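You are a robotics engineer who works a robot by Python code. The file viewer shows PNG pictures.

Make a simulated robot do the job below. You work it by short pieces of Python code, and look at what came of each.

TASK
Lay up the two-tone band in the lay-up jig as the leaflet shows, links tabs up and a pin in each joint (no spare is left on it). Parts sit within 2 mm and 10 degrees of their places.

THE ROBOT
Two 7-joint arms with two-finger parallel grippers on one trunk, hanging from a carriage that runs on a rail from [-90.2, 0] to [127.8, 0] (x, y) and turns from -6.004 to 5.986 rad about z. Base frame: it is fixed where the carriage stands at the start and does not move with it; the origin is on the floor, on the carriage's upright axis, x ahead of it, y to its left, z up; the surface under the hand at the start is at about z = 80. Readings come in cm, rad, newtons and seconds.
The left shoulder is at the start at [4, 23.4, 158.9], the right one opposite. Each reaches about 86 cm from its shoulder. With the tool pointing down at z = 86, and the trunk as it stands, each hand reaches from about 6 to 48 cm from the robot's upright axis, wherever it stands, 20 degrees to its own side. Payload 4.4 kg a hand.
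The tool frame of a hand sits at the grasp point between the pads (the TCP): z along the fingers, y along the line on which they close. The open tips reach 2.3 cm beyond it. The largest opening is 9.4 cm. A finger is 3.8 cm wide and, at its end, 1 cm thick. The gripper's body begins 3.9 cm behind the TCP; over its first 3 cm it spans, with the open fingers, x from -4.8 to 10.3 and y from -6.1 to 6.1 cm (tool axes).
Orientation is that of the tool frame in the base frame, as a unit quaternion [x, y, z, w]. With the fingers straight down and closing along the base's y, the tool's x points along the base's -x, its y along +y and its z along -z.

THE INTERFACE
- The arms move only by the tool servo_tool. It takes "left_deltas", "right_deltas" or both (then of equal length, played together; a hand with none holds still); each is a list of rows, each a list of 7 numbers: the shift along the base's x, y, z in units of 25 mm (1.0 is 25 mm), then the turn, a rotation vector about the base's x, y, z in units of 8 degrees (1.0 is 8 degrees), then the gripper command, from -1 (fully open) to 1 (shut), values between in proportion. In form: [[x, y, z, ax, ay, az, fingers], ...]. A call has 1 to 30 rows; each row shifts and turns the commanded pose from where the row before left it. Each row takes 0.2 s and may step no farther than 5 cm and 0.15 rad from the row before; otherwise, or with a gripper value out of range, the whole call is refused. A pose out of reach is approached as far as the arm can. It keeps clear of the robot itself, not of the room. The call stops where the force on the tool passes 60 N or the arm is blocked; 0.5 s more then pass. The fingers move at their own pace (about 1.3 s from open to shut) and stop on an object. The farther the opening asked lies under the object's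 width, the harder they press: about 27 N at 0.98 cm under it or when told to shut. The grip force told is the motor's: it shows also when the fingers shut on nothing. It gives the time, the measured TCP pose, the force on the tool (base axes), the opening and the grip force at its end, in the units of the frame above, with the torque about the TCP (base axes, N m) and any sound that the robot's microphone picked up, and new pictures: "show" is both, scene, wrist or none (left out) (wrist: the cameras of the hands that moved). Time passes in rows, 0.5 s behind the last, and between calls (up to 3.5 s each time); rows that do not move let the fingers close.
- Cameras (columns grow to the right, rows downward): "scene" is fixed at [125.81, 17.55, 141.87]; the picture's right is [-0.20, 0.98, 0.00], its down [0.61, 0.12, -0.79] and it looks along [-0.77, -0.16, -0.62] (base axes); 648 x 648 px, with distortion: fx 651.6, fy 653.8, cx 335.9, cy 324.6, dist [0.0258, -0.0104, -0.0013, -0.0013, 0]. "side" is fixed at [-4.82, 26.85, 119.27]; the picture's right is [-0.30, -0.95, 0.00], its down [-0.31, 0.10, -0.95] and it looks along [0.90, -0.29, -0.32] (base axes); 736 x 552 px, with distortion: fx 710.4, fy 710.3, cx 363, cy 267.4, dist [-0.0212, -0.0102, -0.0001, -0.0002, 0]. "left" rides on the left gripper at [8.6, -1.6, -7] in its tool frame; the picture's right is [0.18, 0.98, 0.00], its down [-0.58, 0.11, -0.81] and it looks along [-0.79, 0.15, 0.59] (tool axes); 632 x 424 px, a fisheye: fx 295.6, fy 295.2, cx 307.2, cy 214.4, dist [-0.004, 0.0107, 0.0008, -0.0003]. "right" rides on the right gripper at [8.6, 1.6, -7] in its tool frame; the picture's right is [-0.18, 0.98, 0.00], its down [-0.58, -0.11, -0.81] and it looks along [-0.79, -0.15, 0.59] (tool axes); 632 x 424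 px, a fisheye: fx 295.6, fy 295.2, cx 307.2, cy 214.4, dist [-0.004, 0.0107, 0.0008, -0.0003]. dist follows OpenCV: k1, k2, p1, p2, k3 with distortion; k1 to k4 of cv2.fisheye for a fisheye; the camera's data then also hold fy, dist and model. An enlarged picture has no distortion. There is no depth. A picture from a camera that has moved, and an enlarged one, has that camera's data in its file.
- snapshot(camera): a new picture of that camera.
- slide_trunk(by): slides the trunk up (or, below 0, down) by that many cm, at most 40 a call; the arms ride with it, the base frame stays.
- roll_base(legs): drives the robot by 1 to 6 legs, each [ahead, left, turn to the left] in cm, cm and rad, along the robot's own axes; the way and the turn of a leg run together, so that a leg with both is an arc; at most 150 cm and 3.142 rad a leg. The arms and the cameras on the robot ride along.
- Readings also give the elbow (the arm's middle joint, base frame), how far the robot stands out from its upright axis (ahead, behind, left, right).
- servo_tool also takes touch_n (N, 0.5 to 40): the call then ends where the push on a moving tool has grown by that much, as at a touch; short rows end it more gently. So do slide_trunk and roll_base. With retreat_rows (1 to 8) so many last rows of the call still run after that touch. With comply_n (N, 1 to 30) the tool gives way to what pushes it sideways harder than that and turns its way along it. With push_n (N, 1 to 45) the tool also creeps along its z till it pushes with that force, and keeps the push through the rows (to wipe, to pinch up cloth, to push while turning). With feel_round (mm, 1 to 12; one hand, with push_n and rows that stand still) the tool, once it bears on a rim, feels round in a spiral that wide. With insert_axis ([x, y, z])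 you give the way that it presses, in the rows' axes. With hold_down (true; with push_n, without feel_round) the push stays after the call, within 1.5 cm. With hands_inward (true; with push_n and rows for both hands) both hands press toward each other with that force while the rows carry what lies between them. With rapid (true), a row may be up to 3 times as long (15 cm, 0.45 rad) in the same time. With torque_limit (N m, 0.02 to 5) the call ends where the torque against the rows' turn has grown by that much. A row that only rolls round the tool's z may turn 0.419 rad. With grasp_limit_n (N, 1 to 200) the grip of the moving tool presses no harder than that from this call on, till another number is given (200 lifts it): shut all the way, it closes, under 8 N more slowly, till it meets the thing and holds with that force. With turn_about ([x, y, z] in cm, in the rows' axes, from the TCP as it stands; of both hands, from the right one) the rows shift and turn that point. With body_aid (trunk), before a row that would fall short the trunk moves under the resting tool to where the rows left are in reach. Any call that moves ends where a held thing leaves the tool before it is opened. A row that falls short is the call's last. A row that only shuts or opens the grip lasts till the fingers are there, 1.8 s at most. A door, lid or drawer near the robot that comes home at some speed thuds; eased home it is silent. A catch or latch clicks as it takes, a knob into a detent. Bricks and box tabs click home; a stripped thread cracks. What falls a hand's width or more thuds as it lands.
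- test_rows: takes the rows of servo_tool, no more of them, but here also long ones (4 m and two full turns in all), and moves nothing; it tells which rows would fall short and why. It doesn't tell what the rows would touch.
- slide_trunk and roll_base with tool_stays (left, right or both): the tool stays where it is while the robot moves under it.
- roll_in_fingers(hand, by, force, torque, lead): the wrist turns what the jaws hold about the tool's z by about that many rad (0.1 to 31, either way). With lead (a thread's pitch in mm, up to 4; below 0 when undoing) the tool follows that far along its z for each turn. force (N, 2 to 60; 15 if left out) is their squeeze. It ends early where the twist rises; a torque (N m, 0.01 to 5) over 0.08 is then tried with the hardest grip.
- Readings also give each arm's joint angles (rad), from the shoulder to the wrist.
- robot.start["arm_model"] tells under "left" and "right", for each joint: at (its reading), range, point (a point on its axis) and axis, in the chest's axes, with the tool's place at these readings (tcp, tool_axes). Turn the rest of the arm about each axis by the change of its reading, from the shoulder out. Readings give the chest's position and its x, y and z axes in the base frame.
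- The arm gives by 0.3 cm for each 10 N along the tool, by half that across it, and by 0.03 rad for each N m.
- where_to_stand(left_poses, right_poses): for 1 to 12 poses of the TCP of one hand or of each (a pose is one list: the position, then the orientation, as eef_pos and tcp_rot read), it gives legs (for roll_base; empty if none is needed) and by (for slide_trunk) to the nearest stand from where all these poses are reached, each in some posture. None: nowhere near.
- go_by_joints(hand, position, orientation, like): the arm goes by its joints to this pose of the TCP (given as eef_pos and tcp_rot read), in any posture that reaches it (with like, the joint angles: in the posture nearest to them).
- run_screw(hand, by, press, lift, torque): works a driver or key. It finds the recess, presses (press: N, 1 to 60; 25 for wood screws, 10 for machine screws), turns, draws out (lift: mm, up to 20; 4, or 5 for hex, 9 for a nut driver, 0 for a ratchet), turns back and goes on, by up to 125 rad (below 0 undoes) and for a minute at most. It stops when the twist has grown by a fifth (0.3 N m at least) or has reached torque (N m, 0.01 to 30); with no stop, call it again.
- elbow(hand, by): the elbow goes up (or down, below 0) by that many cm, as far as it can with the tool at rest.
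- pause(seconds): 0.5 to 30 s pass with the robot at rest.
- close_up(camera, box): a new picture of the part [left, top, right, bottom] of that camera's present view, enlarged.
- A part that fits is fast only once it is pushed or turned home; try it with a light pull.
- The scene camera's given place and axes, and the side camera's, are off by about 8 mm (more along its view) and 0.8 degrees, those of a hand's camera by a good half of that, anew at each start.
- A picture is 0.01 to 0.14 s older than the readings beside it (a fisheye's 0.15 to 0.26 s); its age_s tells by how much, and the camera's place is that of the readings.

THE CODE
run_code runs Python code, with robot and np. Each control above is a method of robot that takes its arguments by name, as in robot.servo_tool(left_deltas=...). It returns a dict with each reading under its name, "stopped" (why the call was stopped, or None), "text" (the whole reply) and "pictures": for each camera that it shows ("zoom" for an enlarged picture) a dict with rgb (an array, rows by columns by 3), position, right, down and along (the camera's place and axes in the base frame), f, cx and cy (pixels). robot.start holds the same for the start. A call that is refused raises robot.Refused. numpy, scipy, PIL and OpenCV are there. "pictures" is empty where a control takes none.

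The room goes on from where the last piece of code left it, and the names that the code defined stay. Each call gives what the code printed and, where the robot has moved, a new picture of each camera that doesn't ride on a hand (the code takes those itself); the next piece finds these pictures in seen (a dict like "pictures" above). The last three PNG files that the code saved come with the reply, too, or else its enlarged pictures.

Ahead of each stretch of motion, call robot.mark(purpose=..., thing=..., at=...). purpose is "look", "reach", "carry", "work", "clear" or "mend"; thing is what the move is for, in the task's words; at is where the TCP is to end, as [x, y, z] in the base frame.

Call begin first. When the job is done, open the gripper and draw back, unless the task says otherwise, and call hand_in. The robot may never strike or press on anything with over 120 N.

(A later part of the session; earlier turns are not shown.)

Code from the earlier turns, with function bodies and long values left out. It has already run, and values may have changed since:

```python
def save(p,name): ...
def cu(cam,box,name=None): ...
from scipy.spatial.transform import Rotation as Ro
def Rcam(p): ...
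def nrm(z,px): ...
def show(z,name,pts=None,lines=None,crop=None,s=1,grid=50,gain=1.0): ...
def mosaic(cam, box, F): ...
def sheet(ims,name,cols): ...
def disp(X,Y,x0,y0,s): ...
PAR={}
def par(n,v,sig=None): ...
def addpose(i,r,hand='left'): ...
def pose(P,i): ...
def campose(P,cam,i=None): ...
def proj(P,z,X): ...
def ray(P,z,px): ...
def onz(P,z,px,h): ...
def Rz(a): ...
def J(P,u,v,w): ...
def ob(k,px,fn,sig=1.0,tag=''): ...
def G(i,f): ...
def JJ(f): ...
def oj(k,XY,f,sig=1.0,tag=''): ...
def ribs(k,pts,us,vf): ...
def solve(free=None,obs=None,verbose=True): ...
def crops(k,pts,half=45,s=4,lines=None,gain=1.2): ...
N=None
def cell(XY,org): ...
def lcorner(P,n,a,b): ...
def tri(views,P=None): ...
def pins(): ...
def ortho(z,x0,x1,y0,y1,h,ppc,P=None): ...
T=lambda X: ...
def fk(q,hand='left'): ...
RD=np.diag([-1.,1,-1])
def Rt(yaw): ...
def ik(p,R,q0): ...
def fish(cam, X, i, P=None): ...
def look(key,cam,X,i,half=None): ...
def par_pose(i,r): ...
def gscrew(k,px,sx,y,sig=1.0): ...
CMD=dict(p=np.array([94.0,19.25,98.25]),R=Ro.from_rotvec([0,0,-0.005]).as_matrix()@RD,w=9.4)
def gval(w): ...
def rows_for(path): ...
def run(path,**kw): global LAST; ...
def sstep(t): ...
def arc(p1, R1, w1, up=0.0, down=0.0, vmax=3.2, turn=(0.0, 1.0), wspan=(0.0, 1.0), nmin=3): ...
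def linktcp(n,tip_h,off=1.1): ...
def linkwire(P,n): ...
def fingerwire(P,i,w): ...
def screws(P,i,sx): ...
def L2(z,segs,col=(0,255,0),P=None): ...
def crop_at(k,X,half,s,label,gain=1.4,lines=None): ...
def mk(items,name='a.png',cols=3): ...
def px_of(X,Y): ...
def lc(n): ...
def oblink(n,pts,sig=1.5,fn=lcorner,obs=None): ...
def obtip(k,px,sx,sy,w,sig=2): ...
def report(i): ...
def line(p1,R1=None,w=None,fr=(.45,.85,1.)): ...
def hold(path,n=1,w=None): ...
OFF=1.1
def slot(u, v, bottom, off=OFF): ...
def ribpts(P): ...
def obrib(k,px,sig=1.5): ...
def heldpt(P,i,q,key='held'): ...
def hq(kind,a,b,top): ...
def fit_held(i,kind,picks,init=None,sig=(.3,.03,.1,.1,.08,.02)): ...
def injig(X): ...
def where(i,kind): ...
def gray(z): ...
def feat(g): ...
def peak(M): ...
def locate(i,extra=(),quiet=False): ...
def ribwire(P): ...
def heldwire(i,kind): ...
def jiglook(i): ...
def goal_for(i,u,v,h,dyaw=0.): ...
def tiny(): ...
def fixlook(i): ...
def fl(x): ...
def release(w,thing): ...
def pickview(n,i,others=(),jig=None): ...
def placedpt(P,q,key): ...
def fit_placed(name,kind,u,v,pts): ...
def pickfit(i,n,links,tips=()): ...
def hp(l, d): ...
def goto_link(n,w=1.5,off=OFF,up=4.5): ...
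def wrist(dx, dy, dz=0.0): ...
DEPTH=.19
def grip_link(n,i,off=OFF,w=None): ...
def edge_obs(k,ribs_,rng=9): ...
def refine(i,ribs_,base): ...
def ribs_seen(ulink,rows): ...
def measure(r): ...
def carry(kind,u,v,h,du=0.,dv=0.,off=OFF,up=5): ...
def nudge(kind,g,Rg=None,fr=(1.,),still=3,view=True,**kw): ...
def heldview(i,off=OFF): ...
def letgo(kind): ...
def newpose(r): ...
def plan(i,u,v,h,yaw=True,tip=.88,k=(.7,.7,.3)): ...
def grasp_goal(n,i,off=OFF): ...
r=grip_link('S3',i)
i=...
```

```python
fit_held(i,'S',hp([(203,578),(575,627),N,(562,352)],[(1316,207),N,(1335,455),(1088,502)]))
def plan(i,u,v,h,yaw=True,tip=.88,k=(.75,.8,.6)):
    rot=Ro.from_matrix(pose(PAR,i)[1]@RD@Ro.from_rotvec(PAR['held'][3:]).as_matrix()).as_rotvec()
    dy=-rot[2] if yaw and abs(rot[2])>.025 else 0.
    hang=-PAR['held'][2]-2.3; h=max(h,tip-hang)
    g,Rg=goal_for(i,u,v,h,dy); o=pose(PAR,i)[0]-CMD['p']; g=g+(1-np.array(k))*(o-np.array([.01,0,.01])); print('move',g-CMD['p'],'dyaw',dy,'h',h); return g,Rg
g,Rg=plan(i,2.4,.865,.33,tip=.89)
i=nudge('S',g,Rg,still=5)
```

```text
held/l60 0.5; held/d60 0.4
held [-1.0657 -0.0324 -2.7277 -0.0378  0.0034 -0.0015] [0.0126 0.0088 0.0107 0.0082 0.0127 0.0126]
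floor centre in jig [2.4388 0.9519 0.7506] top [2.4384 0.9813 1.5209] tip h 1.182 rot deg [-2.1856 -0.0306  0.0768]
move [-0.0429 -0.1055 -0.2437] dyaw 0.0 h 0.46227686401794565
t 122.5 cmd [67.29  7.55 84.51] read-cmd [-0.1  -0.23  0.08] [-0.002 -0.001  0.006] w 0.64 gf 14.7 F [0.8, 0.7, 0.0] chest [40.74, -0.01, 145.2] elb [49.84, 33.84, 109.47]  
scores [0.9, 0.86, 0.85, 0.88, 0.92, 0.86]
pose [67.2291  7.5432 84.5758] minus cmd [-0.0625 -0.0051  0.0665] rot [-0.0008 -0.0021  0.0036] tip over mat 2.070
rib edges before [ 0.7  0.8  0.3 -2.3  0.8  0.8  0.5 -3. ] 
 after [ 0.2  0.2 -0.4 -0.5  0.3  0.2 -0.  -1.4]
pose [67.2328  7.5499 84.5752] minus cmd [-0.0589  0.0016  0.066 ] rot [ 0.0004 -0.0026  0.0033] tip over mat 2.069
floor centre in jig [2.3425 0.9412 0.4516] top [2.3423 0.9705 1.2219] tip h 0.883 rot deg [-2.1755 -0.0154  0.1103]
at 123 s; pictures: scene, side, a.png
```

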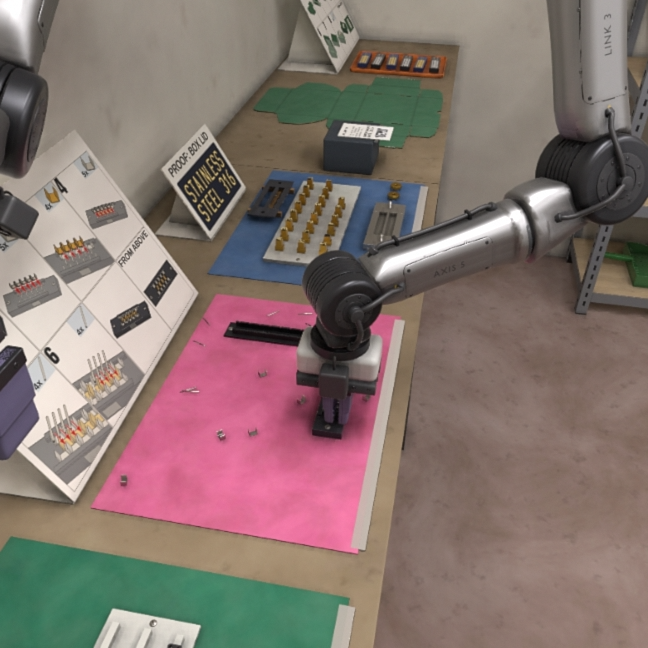

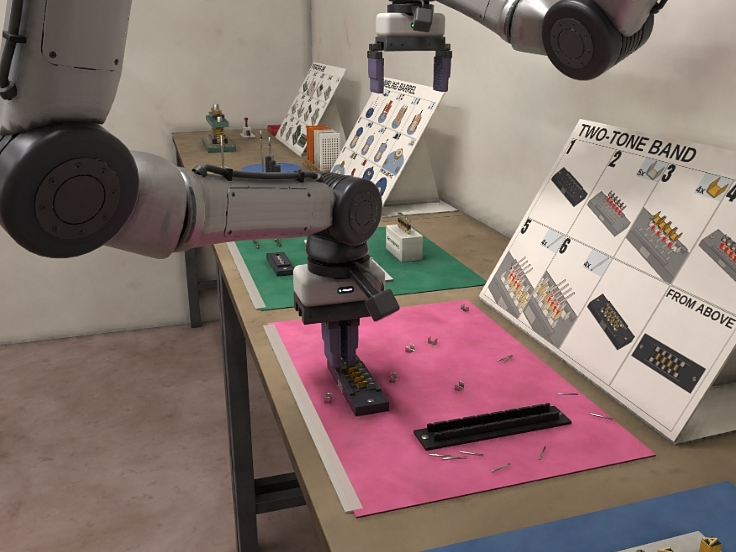

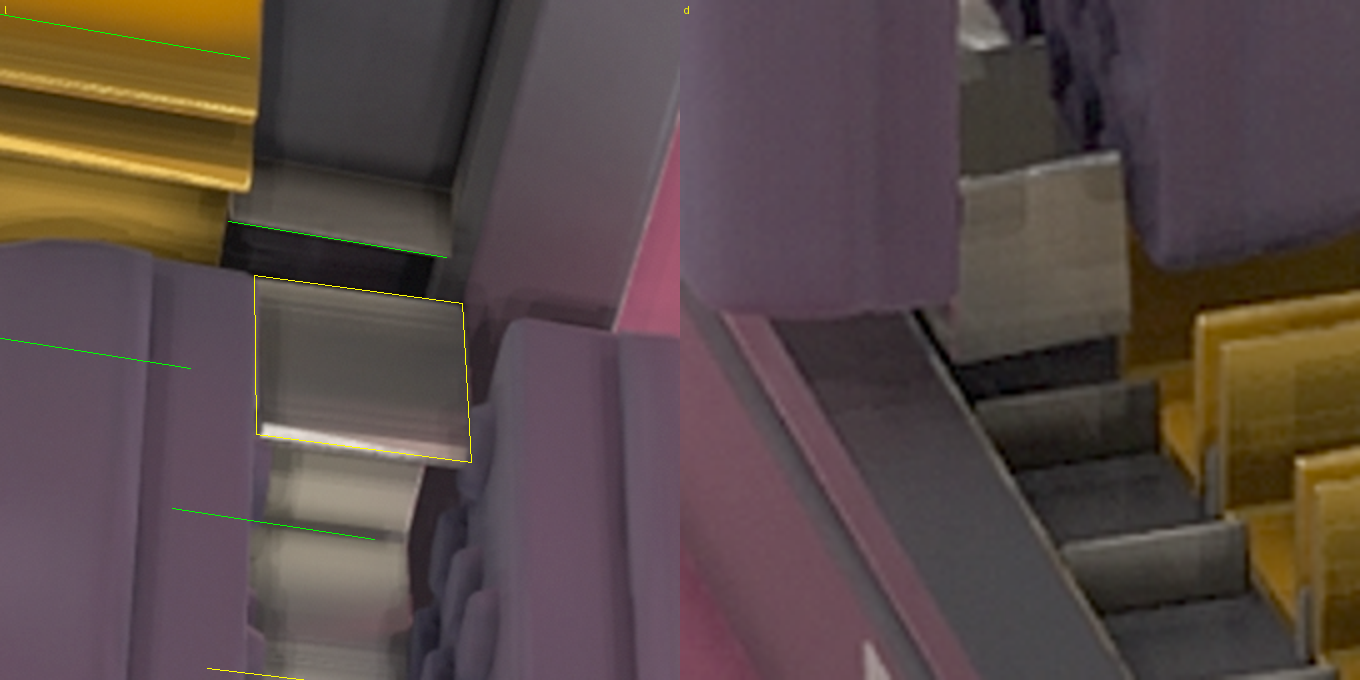

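```python
i=nudge('S',CMD['p']+np.array([.07,-.05,0]),Rz(.012)@CMD['R'],still=5,view=False)
c=injig(heldpt(PAR,i,(0,0,0)))
if abs(c[0]-2.4)<.055 and .83<c[1]<.888: i,X=letgo('S')
```

```text
t 123.8 cmd [67.36  7.5  84.51] read-cmd [-0.11 -0.12  0.03] [-0.003 -0.003  0.002] w 0.64 gf 14.8 F [0.0, 0.0, 0.3] chest [40.74, -0.01, 145.2] elb [49.99, 34.06, 109.66]  
scores [0.88, 0.86, 0.84, 0.89, 0.92, 0.87]
pose [67.3509  7.4642 84.574 ] minus cmd [-0.0108 -0.0341  0.0648] rot [-0.0011 -0.0025  0.0012] tip over mat 2.068
rib edges before [-0.5 -0.5 -0.8 -4.  -0.5 -0.5 -0.8 -3.2] 
 after [ 0.2  0.2 -0.1 -1.3  0.2  0.1 -0.2 -0.9]
pose [67.3479  7.4733 84.5722] minus cmd [-0.0138 -0.0251  0.063 ] rot [ 0.0006 -0.0024  0.0006] tip over mat 2.066
floor centre in jig [2.4574 0.8552 0.4489] top [2.457  0.8843 1.2192] tip h 0.880 rot deg [-2.1659 -0.0111  0.6432]
at 124 s; pictures: scene, side, a.png
```

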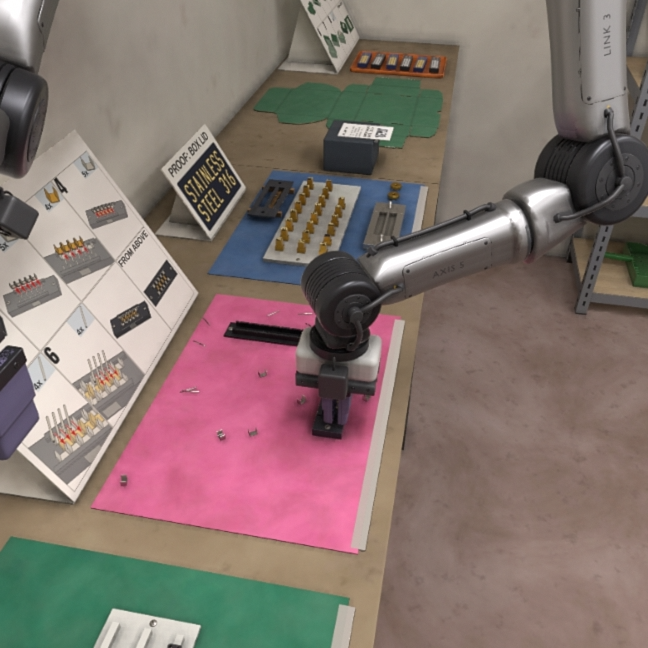

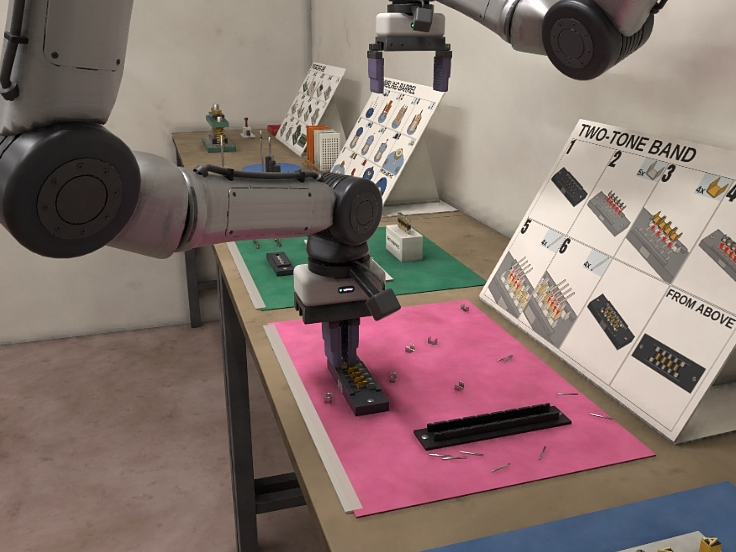

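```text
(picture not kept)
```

```python
i,X=letgo('S')
```

```text
t 124.6 cmd [67.36  7.5  84.51] read-cmd [-0.11 -0.12  0.03] [-0.003 -0.003  0.002] w 1.22 gf 0.0 F [0.3, 0.8, -0.3] chest [40.74, -0.01, 145.2] elb [49.99, 34.06, 109.66]  
scores [0.86, 0.85, 0.86, 0.91, 0.93, 0.88]
pose [67.3519  7.4653 84.5719] minus cmd [-0.0097 -0.033   0.0626] rot [-0.0009 -0.0026  0.0012] tip over mat 2.066
at 125 s; pictures: scene, side, a.png
```

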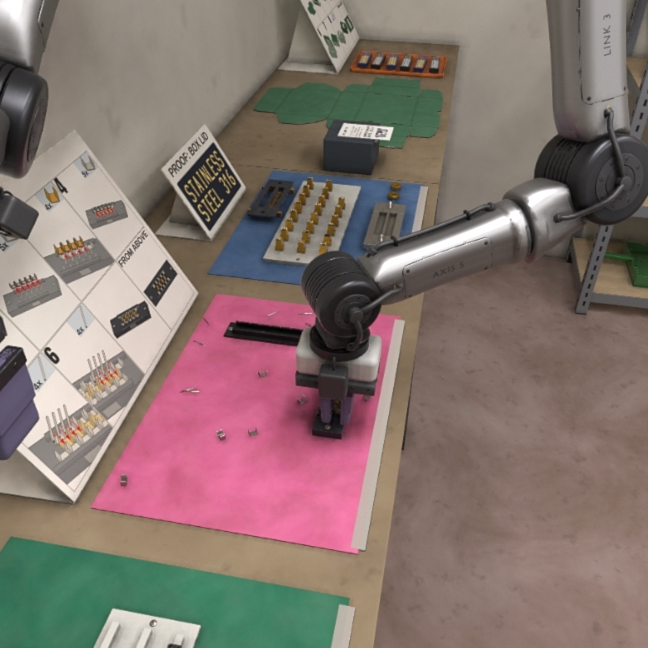

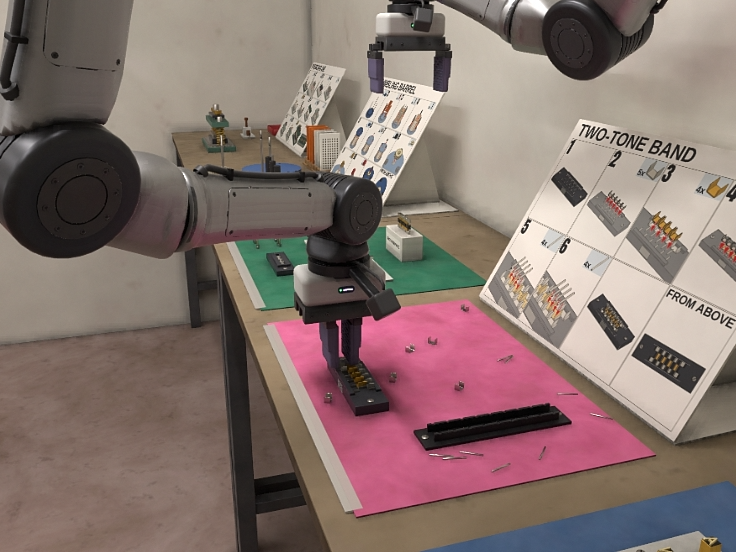

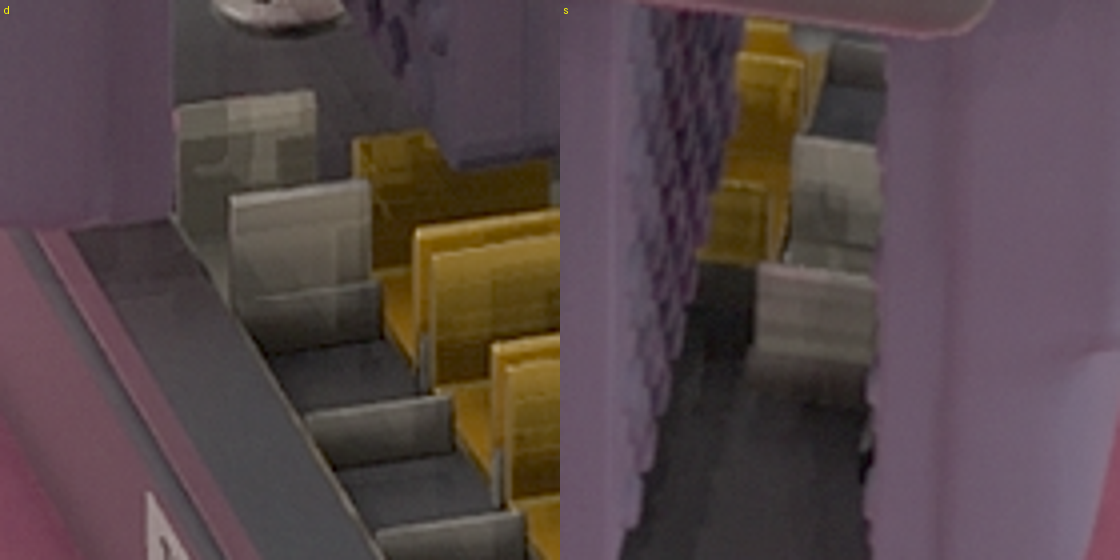

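```python
i=goto_link('S5',up=4); pickview('S5',i,['S4'],(1.8,.6))
```

```text
t 126.9 cmd [73.2  -5.63 83.71] read-cmd [-0.12 -0.1   0.  ] [0.002 0.002 0.002] w 1.52 gf 0.1 F [-0.2, 0.6, -0.3] chest [40.74, -0.01, 145.16] elb [52.78, 18.11, 108.71]  
cell [(420, 420), 3]
at 127 s; pictures: scene, side, a.png
```

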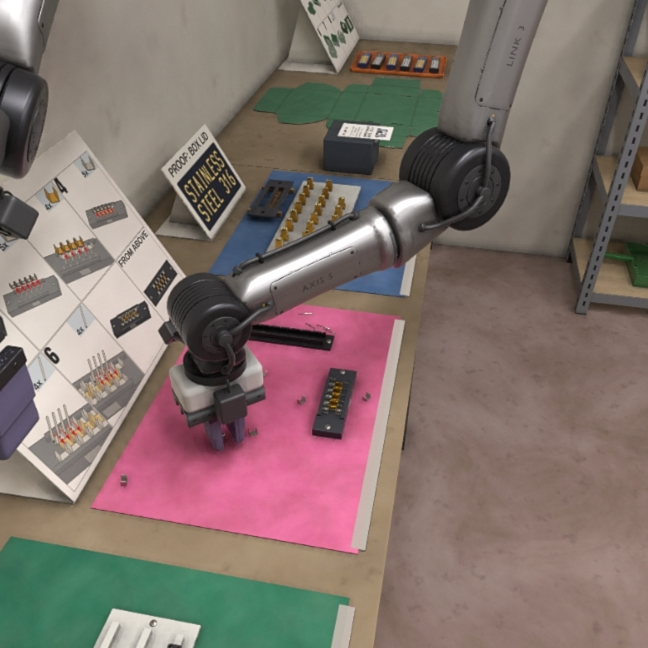

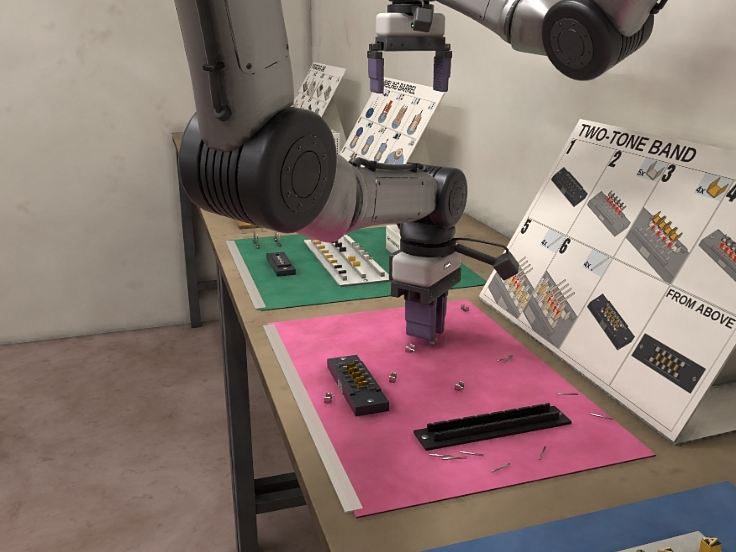

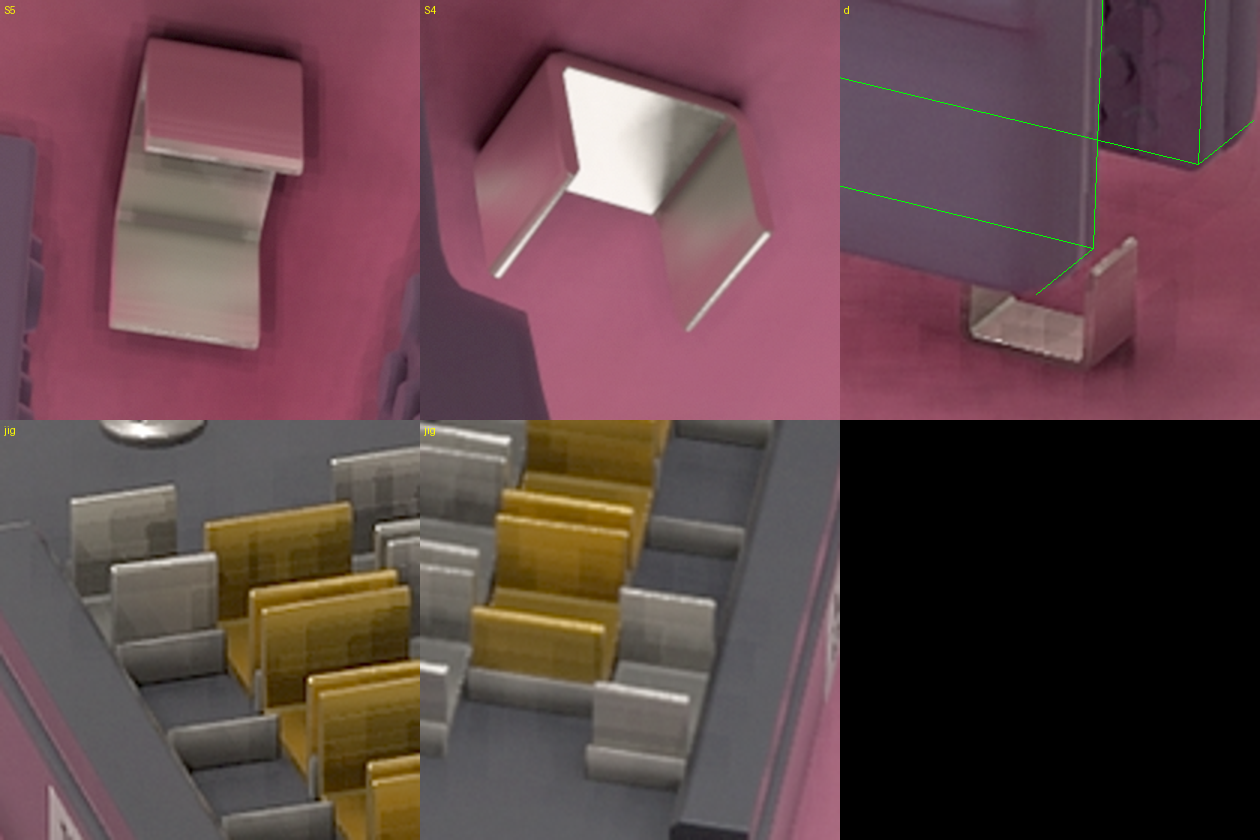

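```python
fit_placed('C0','S',2.4,.86,[(71,501),(175,487),(112,567),(216,554),(622,590),(714,602),(596,685),(689,699)])
pickfit(i,'S5',{'S5':[(144,147),(302,171),(110,326),(258,346)],'S4':[(496,276),(575,175),(687,331),(769,233)]},[((1195,170),1,-1)])
r=grip_link('S5',i)
if r['left_width']>.56:
    i=carry('S',1.2,.862,.5,du=-.15,dv=.2,up=4.5); heldview(i)
```

```text
pl/dJ 0.3; pl/sJ 0.2
C0 at [2.3756 0.8786 0.0188] rot deg [ 0.4332  0.3964 -0.3348]
hl/l64 0.9; hl/l64S4 1.1; tip/d64 0.4
pose [73.1867 -5.6261 83.7087] minus cmd [-0.0158  0.0042  0.0018] rot [0.003  0.0018 0.0035] tip over mat 1.203
sd [0.0105 0.0116 0.0148] link in tool [ 1.1067 -0.0309  2.7307]
final approach [ 0.0093 -0.0232 -0.6207]
t 128.3 cmd [73.21 -5.65 83.09] read-cmd [-0.08 -0.16 -0.15] [ 0.002  0.002 -0.006] w 0.6 gf 13.5 F [0.0, 0.2, 0.5] chest [40.74, -0.01, 145.16] elb [52.8, 17.86, 108.72]  
t 130.8 cmd [65.98  7.65 84.75] read-cmd [-0.   -0.06  0.18] [ 0.     0.001 -0.   ] w 0.65 gf 13.8 F [-0.1, -0.2, 0.1] chest [40.74, -0.01, 145.23] elb [49.12, 34.59, 109.2]  
scores [0.86, 0.81, 0.79, 0.91, 0.87, 0.83]
pose [65.9934  7.5821 84.8584] minus cmd [ 0.0089 -0.0722  0.1054] rot [ 0.0018  0.0015 -0.0004] tip over mat 2.353
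rib edges before [ 0.   0.  -0.2 -3.7 -0.3 -0.5 -0.5 -4. ] 
 after [ 0.4  0.3  0.  -1.   0.1 -0.2 -0.2 -1.5]
pose [65.9925  7.5918 84.8566] minus cmd [ 0.008  -0.0625  0.1036] rot [ 0.0036  0.0014 -0.0009] tip over mat 2.351
cell [(798, 798), 2]
at 131 s; pictures: scene, side, a.png
```

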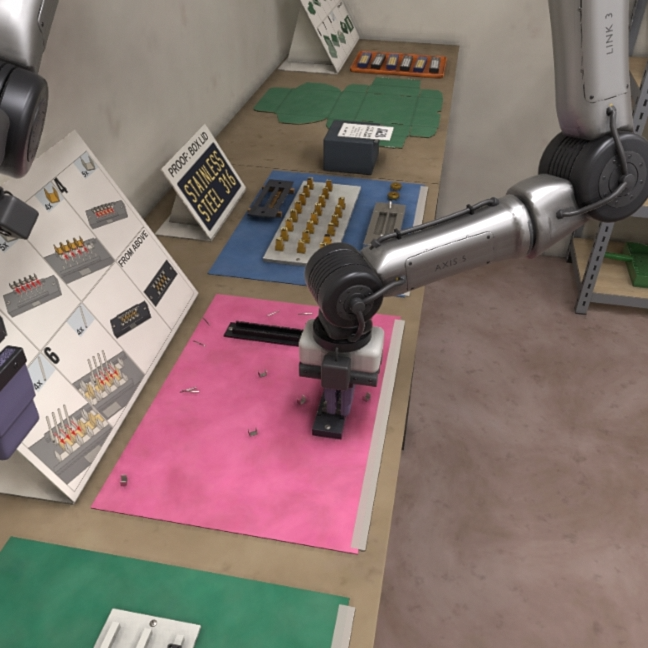

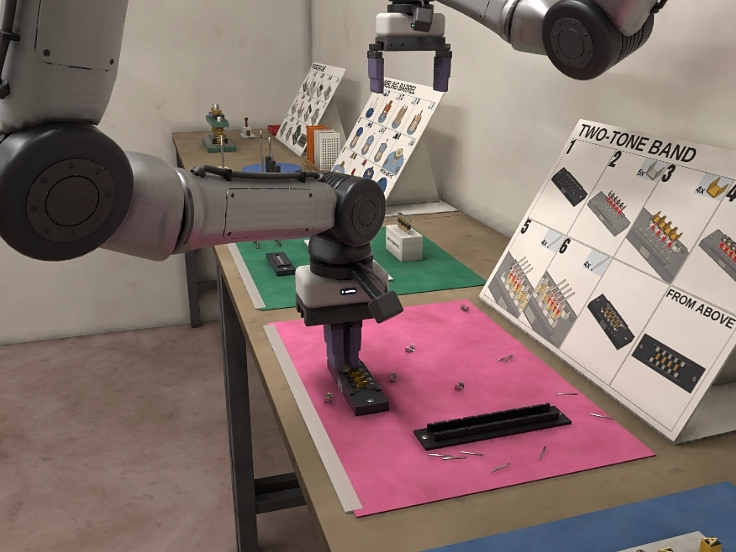

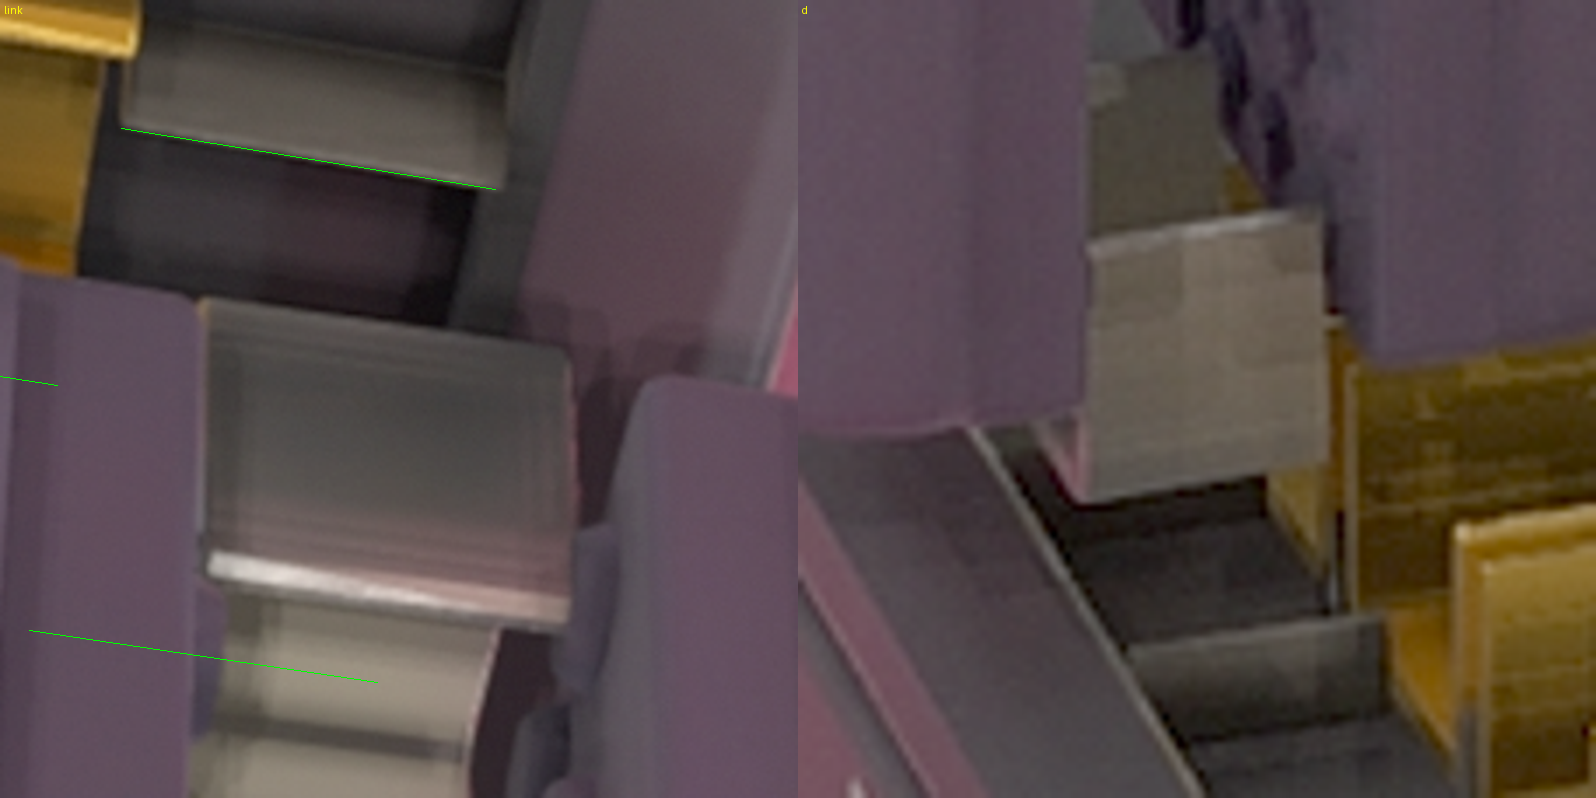

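```python
fit_held(i,'S',hp([(203,570),(577,624),(204,296),(570,350)],[(1322,212),N,(1328,460),(1078,504)]))
g,Rg=plan(i,1.2,.862,.33,tip=.89)
i=nudge('S',g,Rg,still=5)
```

```text
held/l65 0.3; held/d65 0.4
held [-1.0759 -0.017  -2.7173 -0.0171 -0.0068  0.0021] [0.0094 0.0073 0.0106 0.0073 0.0098 0.0106]
floor centre in jig [1.081  1.0112 0.7475] top [1.076  1.022  1.5183] tip h 1.164 rot deg [-0.8036 -0.3685  0.0843]
move [ 0.1185 -0.1617 -0.2374] dyaw 0.0 h 0.47265434927165006
t 132.1 cmd [66.1   7.49 84.52] read-cmd [ 0.04 -0.16  0.05] [0.    0.001 0.002] w 0.65 gf 13.5 F [0.3, -0.4, 0.6] chest [40.74, -0.01, 145.23] elb [49.24, 34.12, 109.29]  
scores [0.89, 0.78, 0.81, 0.91, 0.86, 0.89]
pose [66.141   7.3985 84.5682] minus cmd [ 0.038  -0.094   0.0527] rot [ 0.0015  0.001  -0.0001] tip over mat 2.062
rib edges before [ 3.5  3.5  3.2 -1.5  3.3  3.3  3.  -2. ] 
 after [ 0.2  0.2 -0.1 -0.6  0.3  0.3 -0.  -1.1]
pose [66.1591  7.4039 84.5696] minus cmd [ 0.0561 -0.0886  0.0541] rot [ 0.0025 -0.0012  0.    ] tip over mat 2.064
floor centre in jig [1.2545 0.8196 0.4578] top [1.2476 0.8312 1.2286] tip h 0.878 rot deg [-0.8643 -0.515   0.1346]
at 132 s; pictures: scene, side, a.png
```

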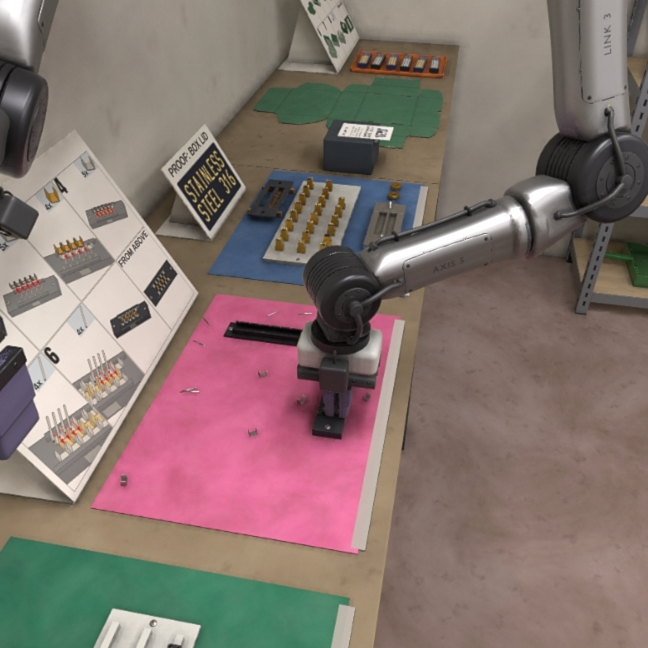

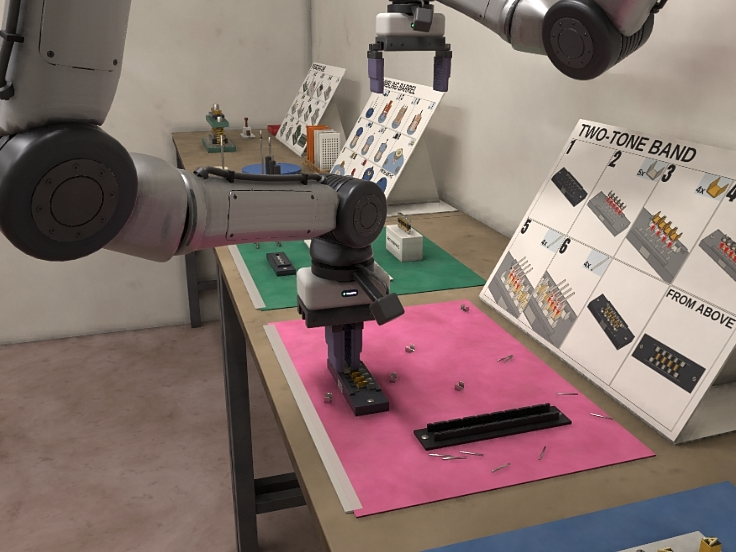

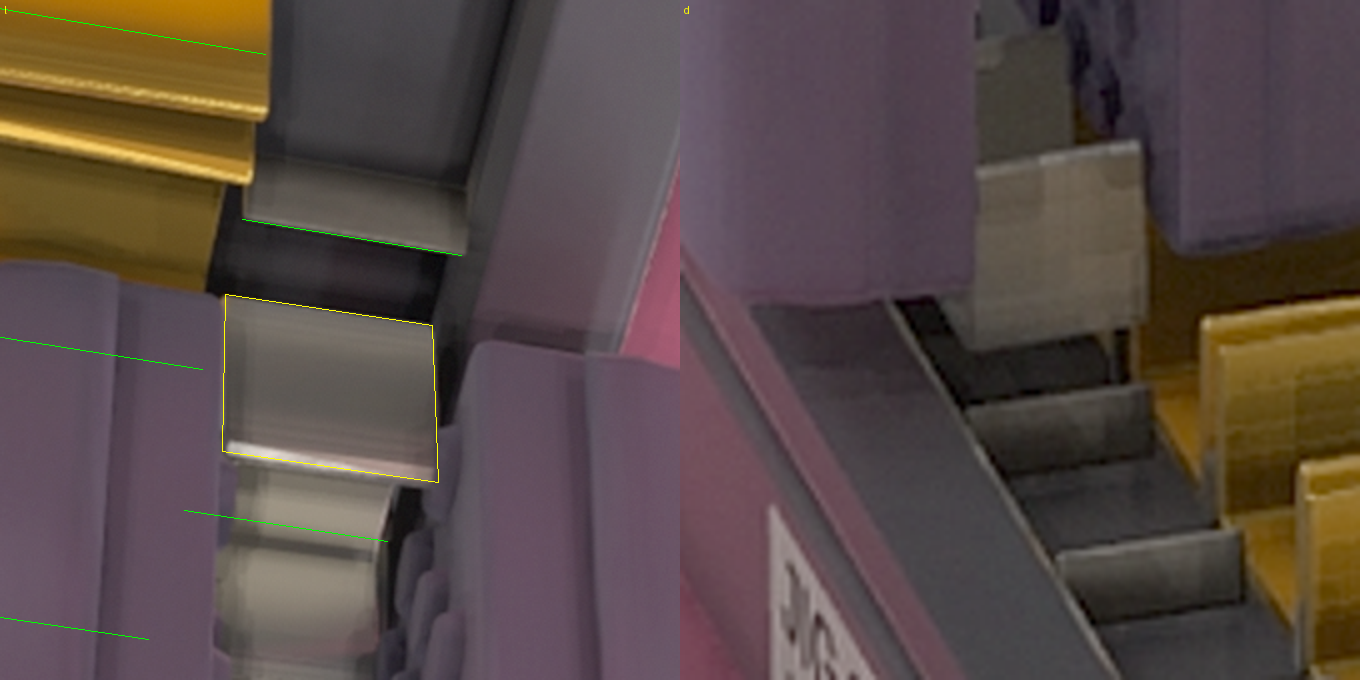

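```python
i=nudge('S',CMD['p']+np.array([-.015,.008,0]),Rz(-.022)@CMD['R'],still=4,view=False)
c=injig(heldpt(PAR,i,(0,0,0)))
if abs(c[0]-1.2)<.06 and .828<c[1]<.892: i,X=letgo('S')
```

```text
t 133.2 cmd [66.09  7.5  84.52] read-cmd [ 0.01 -0.17  0.04] [0.003 0.001 0.002] w 0.65 gf 14.1 F [0.2, 0.4, 0.9] chest [40.74, -0.01, 145.23] elb [49.51, 33.98, 109.64]  
scores [0.82, 0.85, 0.66, 0.94, 0.85, 0.92]
pose [66.0989  7.4008 84.5574] minus cmd [ 0.0109 -0.0997  0.0419] rot [ 0.0023  0.0007 -0.0003] tip over mat 2.052
rib edges before [ 3.2  3.2  3.  -1.2  3.   2.7  2.7 -1.2] 
 after [ 0.2  0.2 -0.1 -0.6  0.3  0.   0.  -0.6]
pose [66.1155  7.4047 84.5588] minus cmd [ 0.0274 -0.0958  0.0433] rot [ 0.0031 -0.0012 -0.0002] tip over mat 2.053
floor centre in jig [1.2109 0.8458 0.4471] top [1.2042 0.8571 1.2179] tip h 0.867 rot deg [-0.8362 -0.505  -1.1391]
t 133.8 cmd [66.09  7.5  84.52] read-cmd [ 0.   -0.17  0.03] [0.003 0.001 0.002] w 1.24 gf 0.1 F [0.9, -0.1, 1.2] chest [40.74, -0.01, 145.23] elb [49.51, 33.98, 109.64]  
scores [0.88, 0.84, 0.65, 0.94, 0.85, 0.9]
pose [66.089   7.4056 84.5512] minus cmd [ 0.0009 -0.0949  0.0357] rot [ 0.0024  0.0011 -0.0002] tip over mat 2.045
at 134 s; pictures: scene, side, a.png
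```

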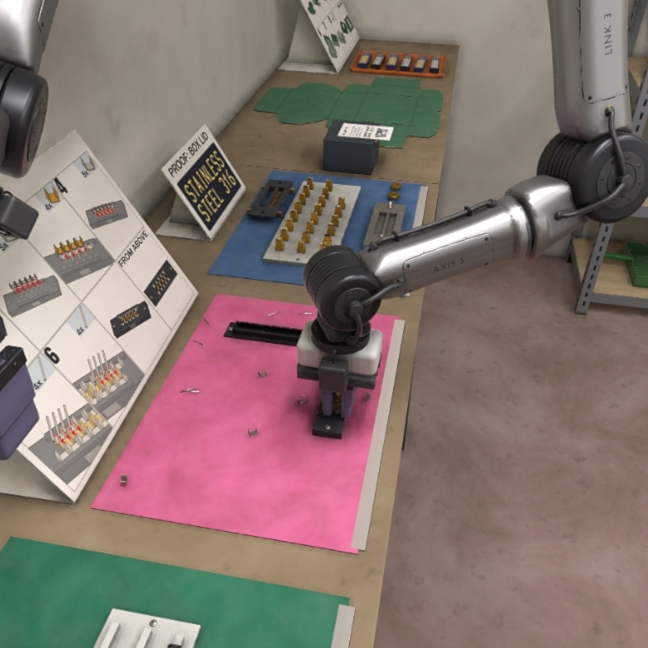

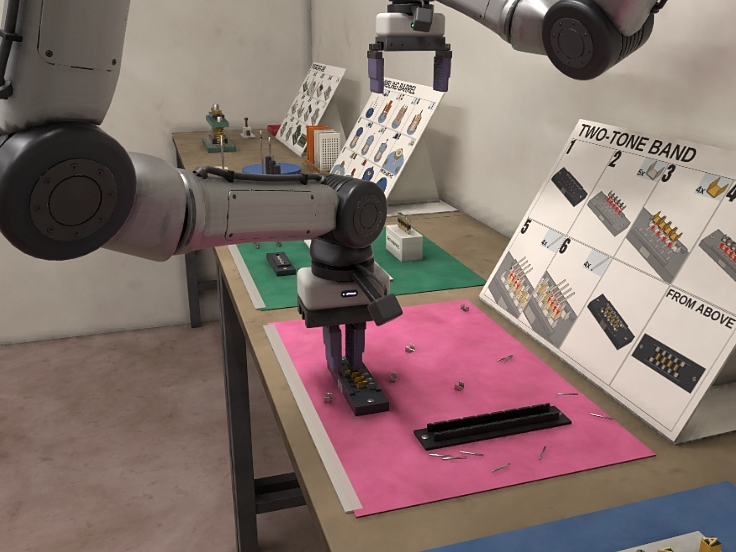

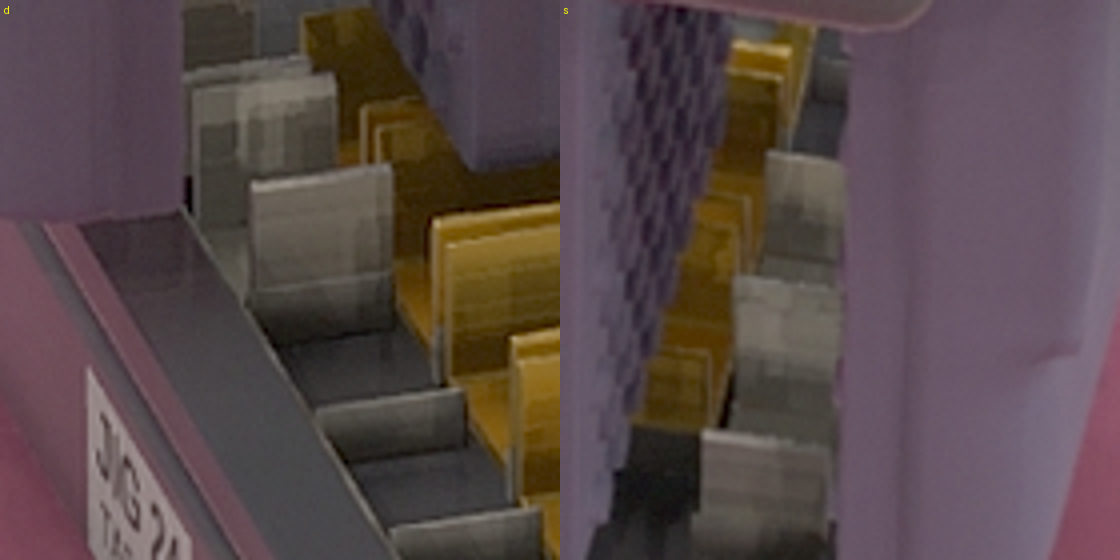

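```python
DEPTH=.15
i=goto_link('S4',up=4); pickview('S4',i,['G3'][:0],(1.2,.6))
```

```text
t 136.9 cmd [71.56 -3.61 83.71] read-cmd [-0.07 -0.16  0.06] [ 0.003  0.002 -0.001] w 1.54 gf 0.1 F [-0.6, -0.1, 0.5] chest [40.74, -0.01, 145.21] elb [60.35, 24.86, 111.05]  
cell [(420, 420), 3]
at 137 s; pictures: scene, side, a.png
```

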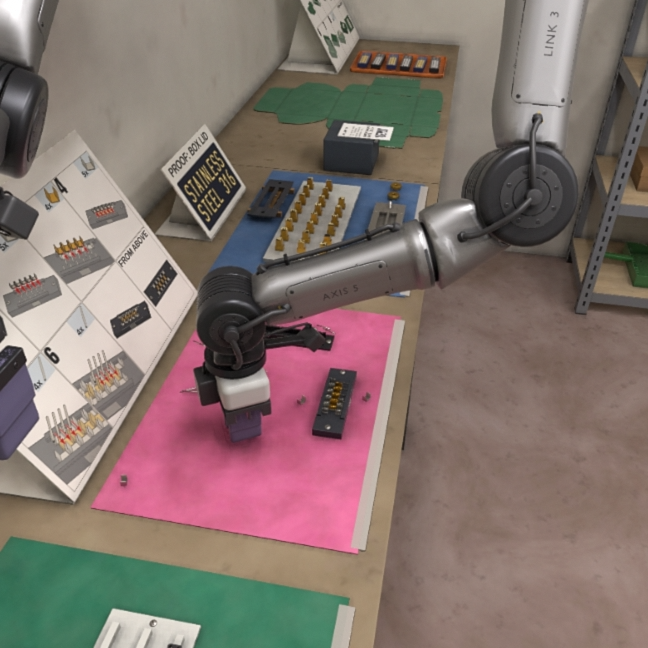

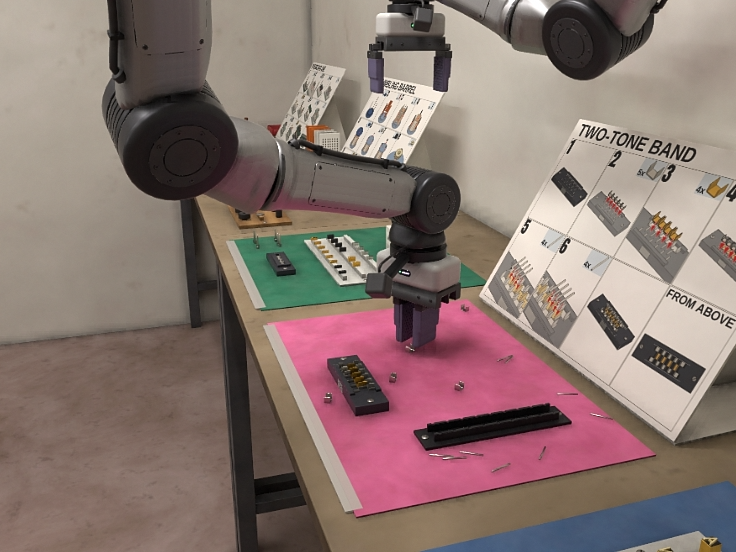

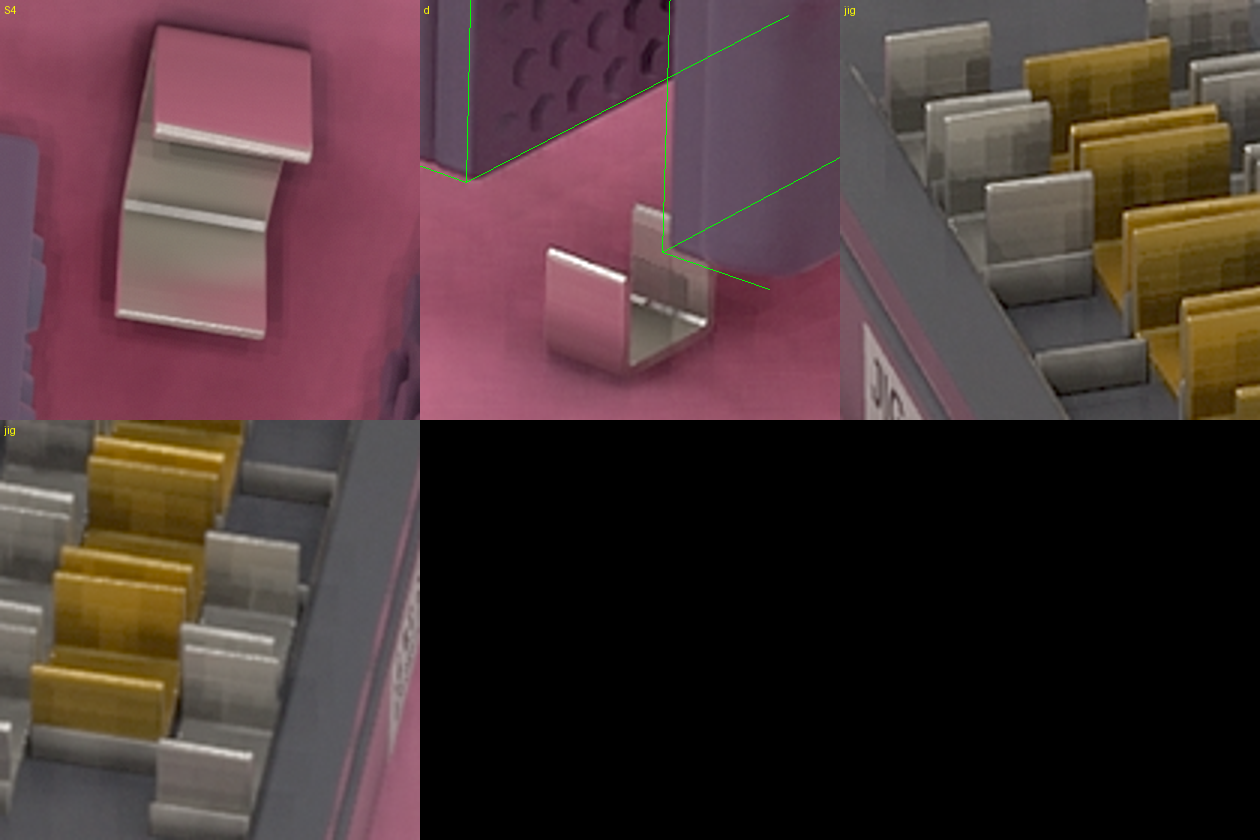

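```python
fit_placed('C1','S',1.2,.86,[(945,117),(1049,103),(987,186),(1092,173),(207,533),(299,545),(183,626),(273,639)])
pickfit(i,'S4',{'S4':[(153,131),(311,158),(116,314),(265,335)]},[((473,178),1,1),((671,249),1,-1)])
r=grip_link('S4',i)
if r['left_width']>.56:
    i=carry('S',0,.862,.45,du=-.15,dv=.2,up=4.5); heldview(i)
```

```text
pl/dJ 0.1; pl/sJ 0.2
C1 at [1.1941 0.8242 0.0234] rot deg [ 0.6333 -0.0258 -0.294 ]
hl/l69 0.8; tip/d69 0.5
pose [71.6078 -3.6881 83.7214] minus cmd [ 0.0445 -0.0773  0.0146] rot [ 0.0036  0.0017 -0.0003] tip over mat 1.216
sd [0.0143 0.014  0.0196] link in tool [ 1.1638 -0.0101  2.7481]
final approach [-0.0359  0.038  -0.5858]
t 138.5 cmd [71.53 -3.57 83.12] read-cmd [ 0.06 -0.3  -0.09] [-0.001  0.002 -0.   ] w 0.63 gf 12.7 F [-0.8, 1.2, 0.0] chest [40.74, -0.01, 145.22] elb [60.06, 24.21, 110.86]  
t 141.6 cmd [64.78  7.65 84.74] read-cmd [ 0.02 -0.17  0.01] [-0.003 -0.001 -0.006] w 0.65 gf 12.9 F [0.8, -0.1, -0.3] chest [40.54, 0.02, 145.03] elb [48.3, 34.57, 109.16]  
scores [0.77, 0.76, 0.72, 0.88, 0.93, 0.82]
pose [64.8652  7.5954 84.7345] minus cmd [ 0.0807 -0.0592 -0.0085] rot [-0.0024  0.0001 -0.0065] tip over mat 2.229
rib edges before [-0.7 -0.8 -1.2 -8.8  0.  -0.2 -0.5] 
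 after [ 0.  -0.  -0.6 -5.7  0.7  0.4  0.1]
pose [64.8623  7.6057 84.7324] minus cmd [ 0.0778 -0.0489 -0.0106] rot [-0.0005  0.0001 -0.0072] tip over mat 2.227
cell [(798, 798), 2]
at 142 s; pictures: scene, side, a.png
```

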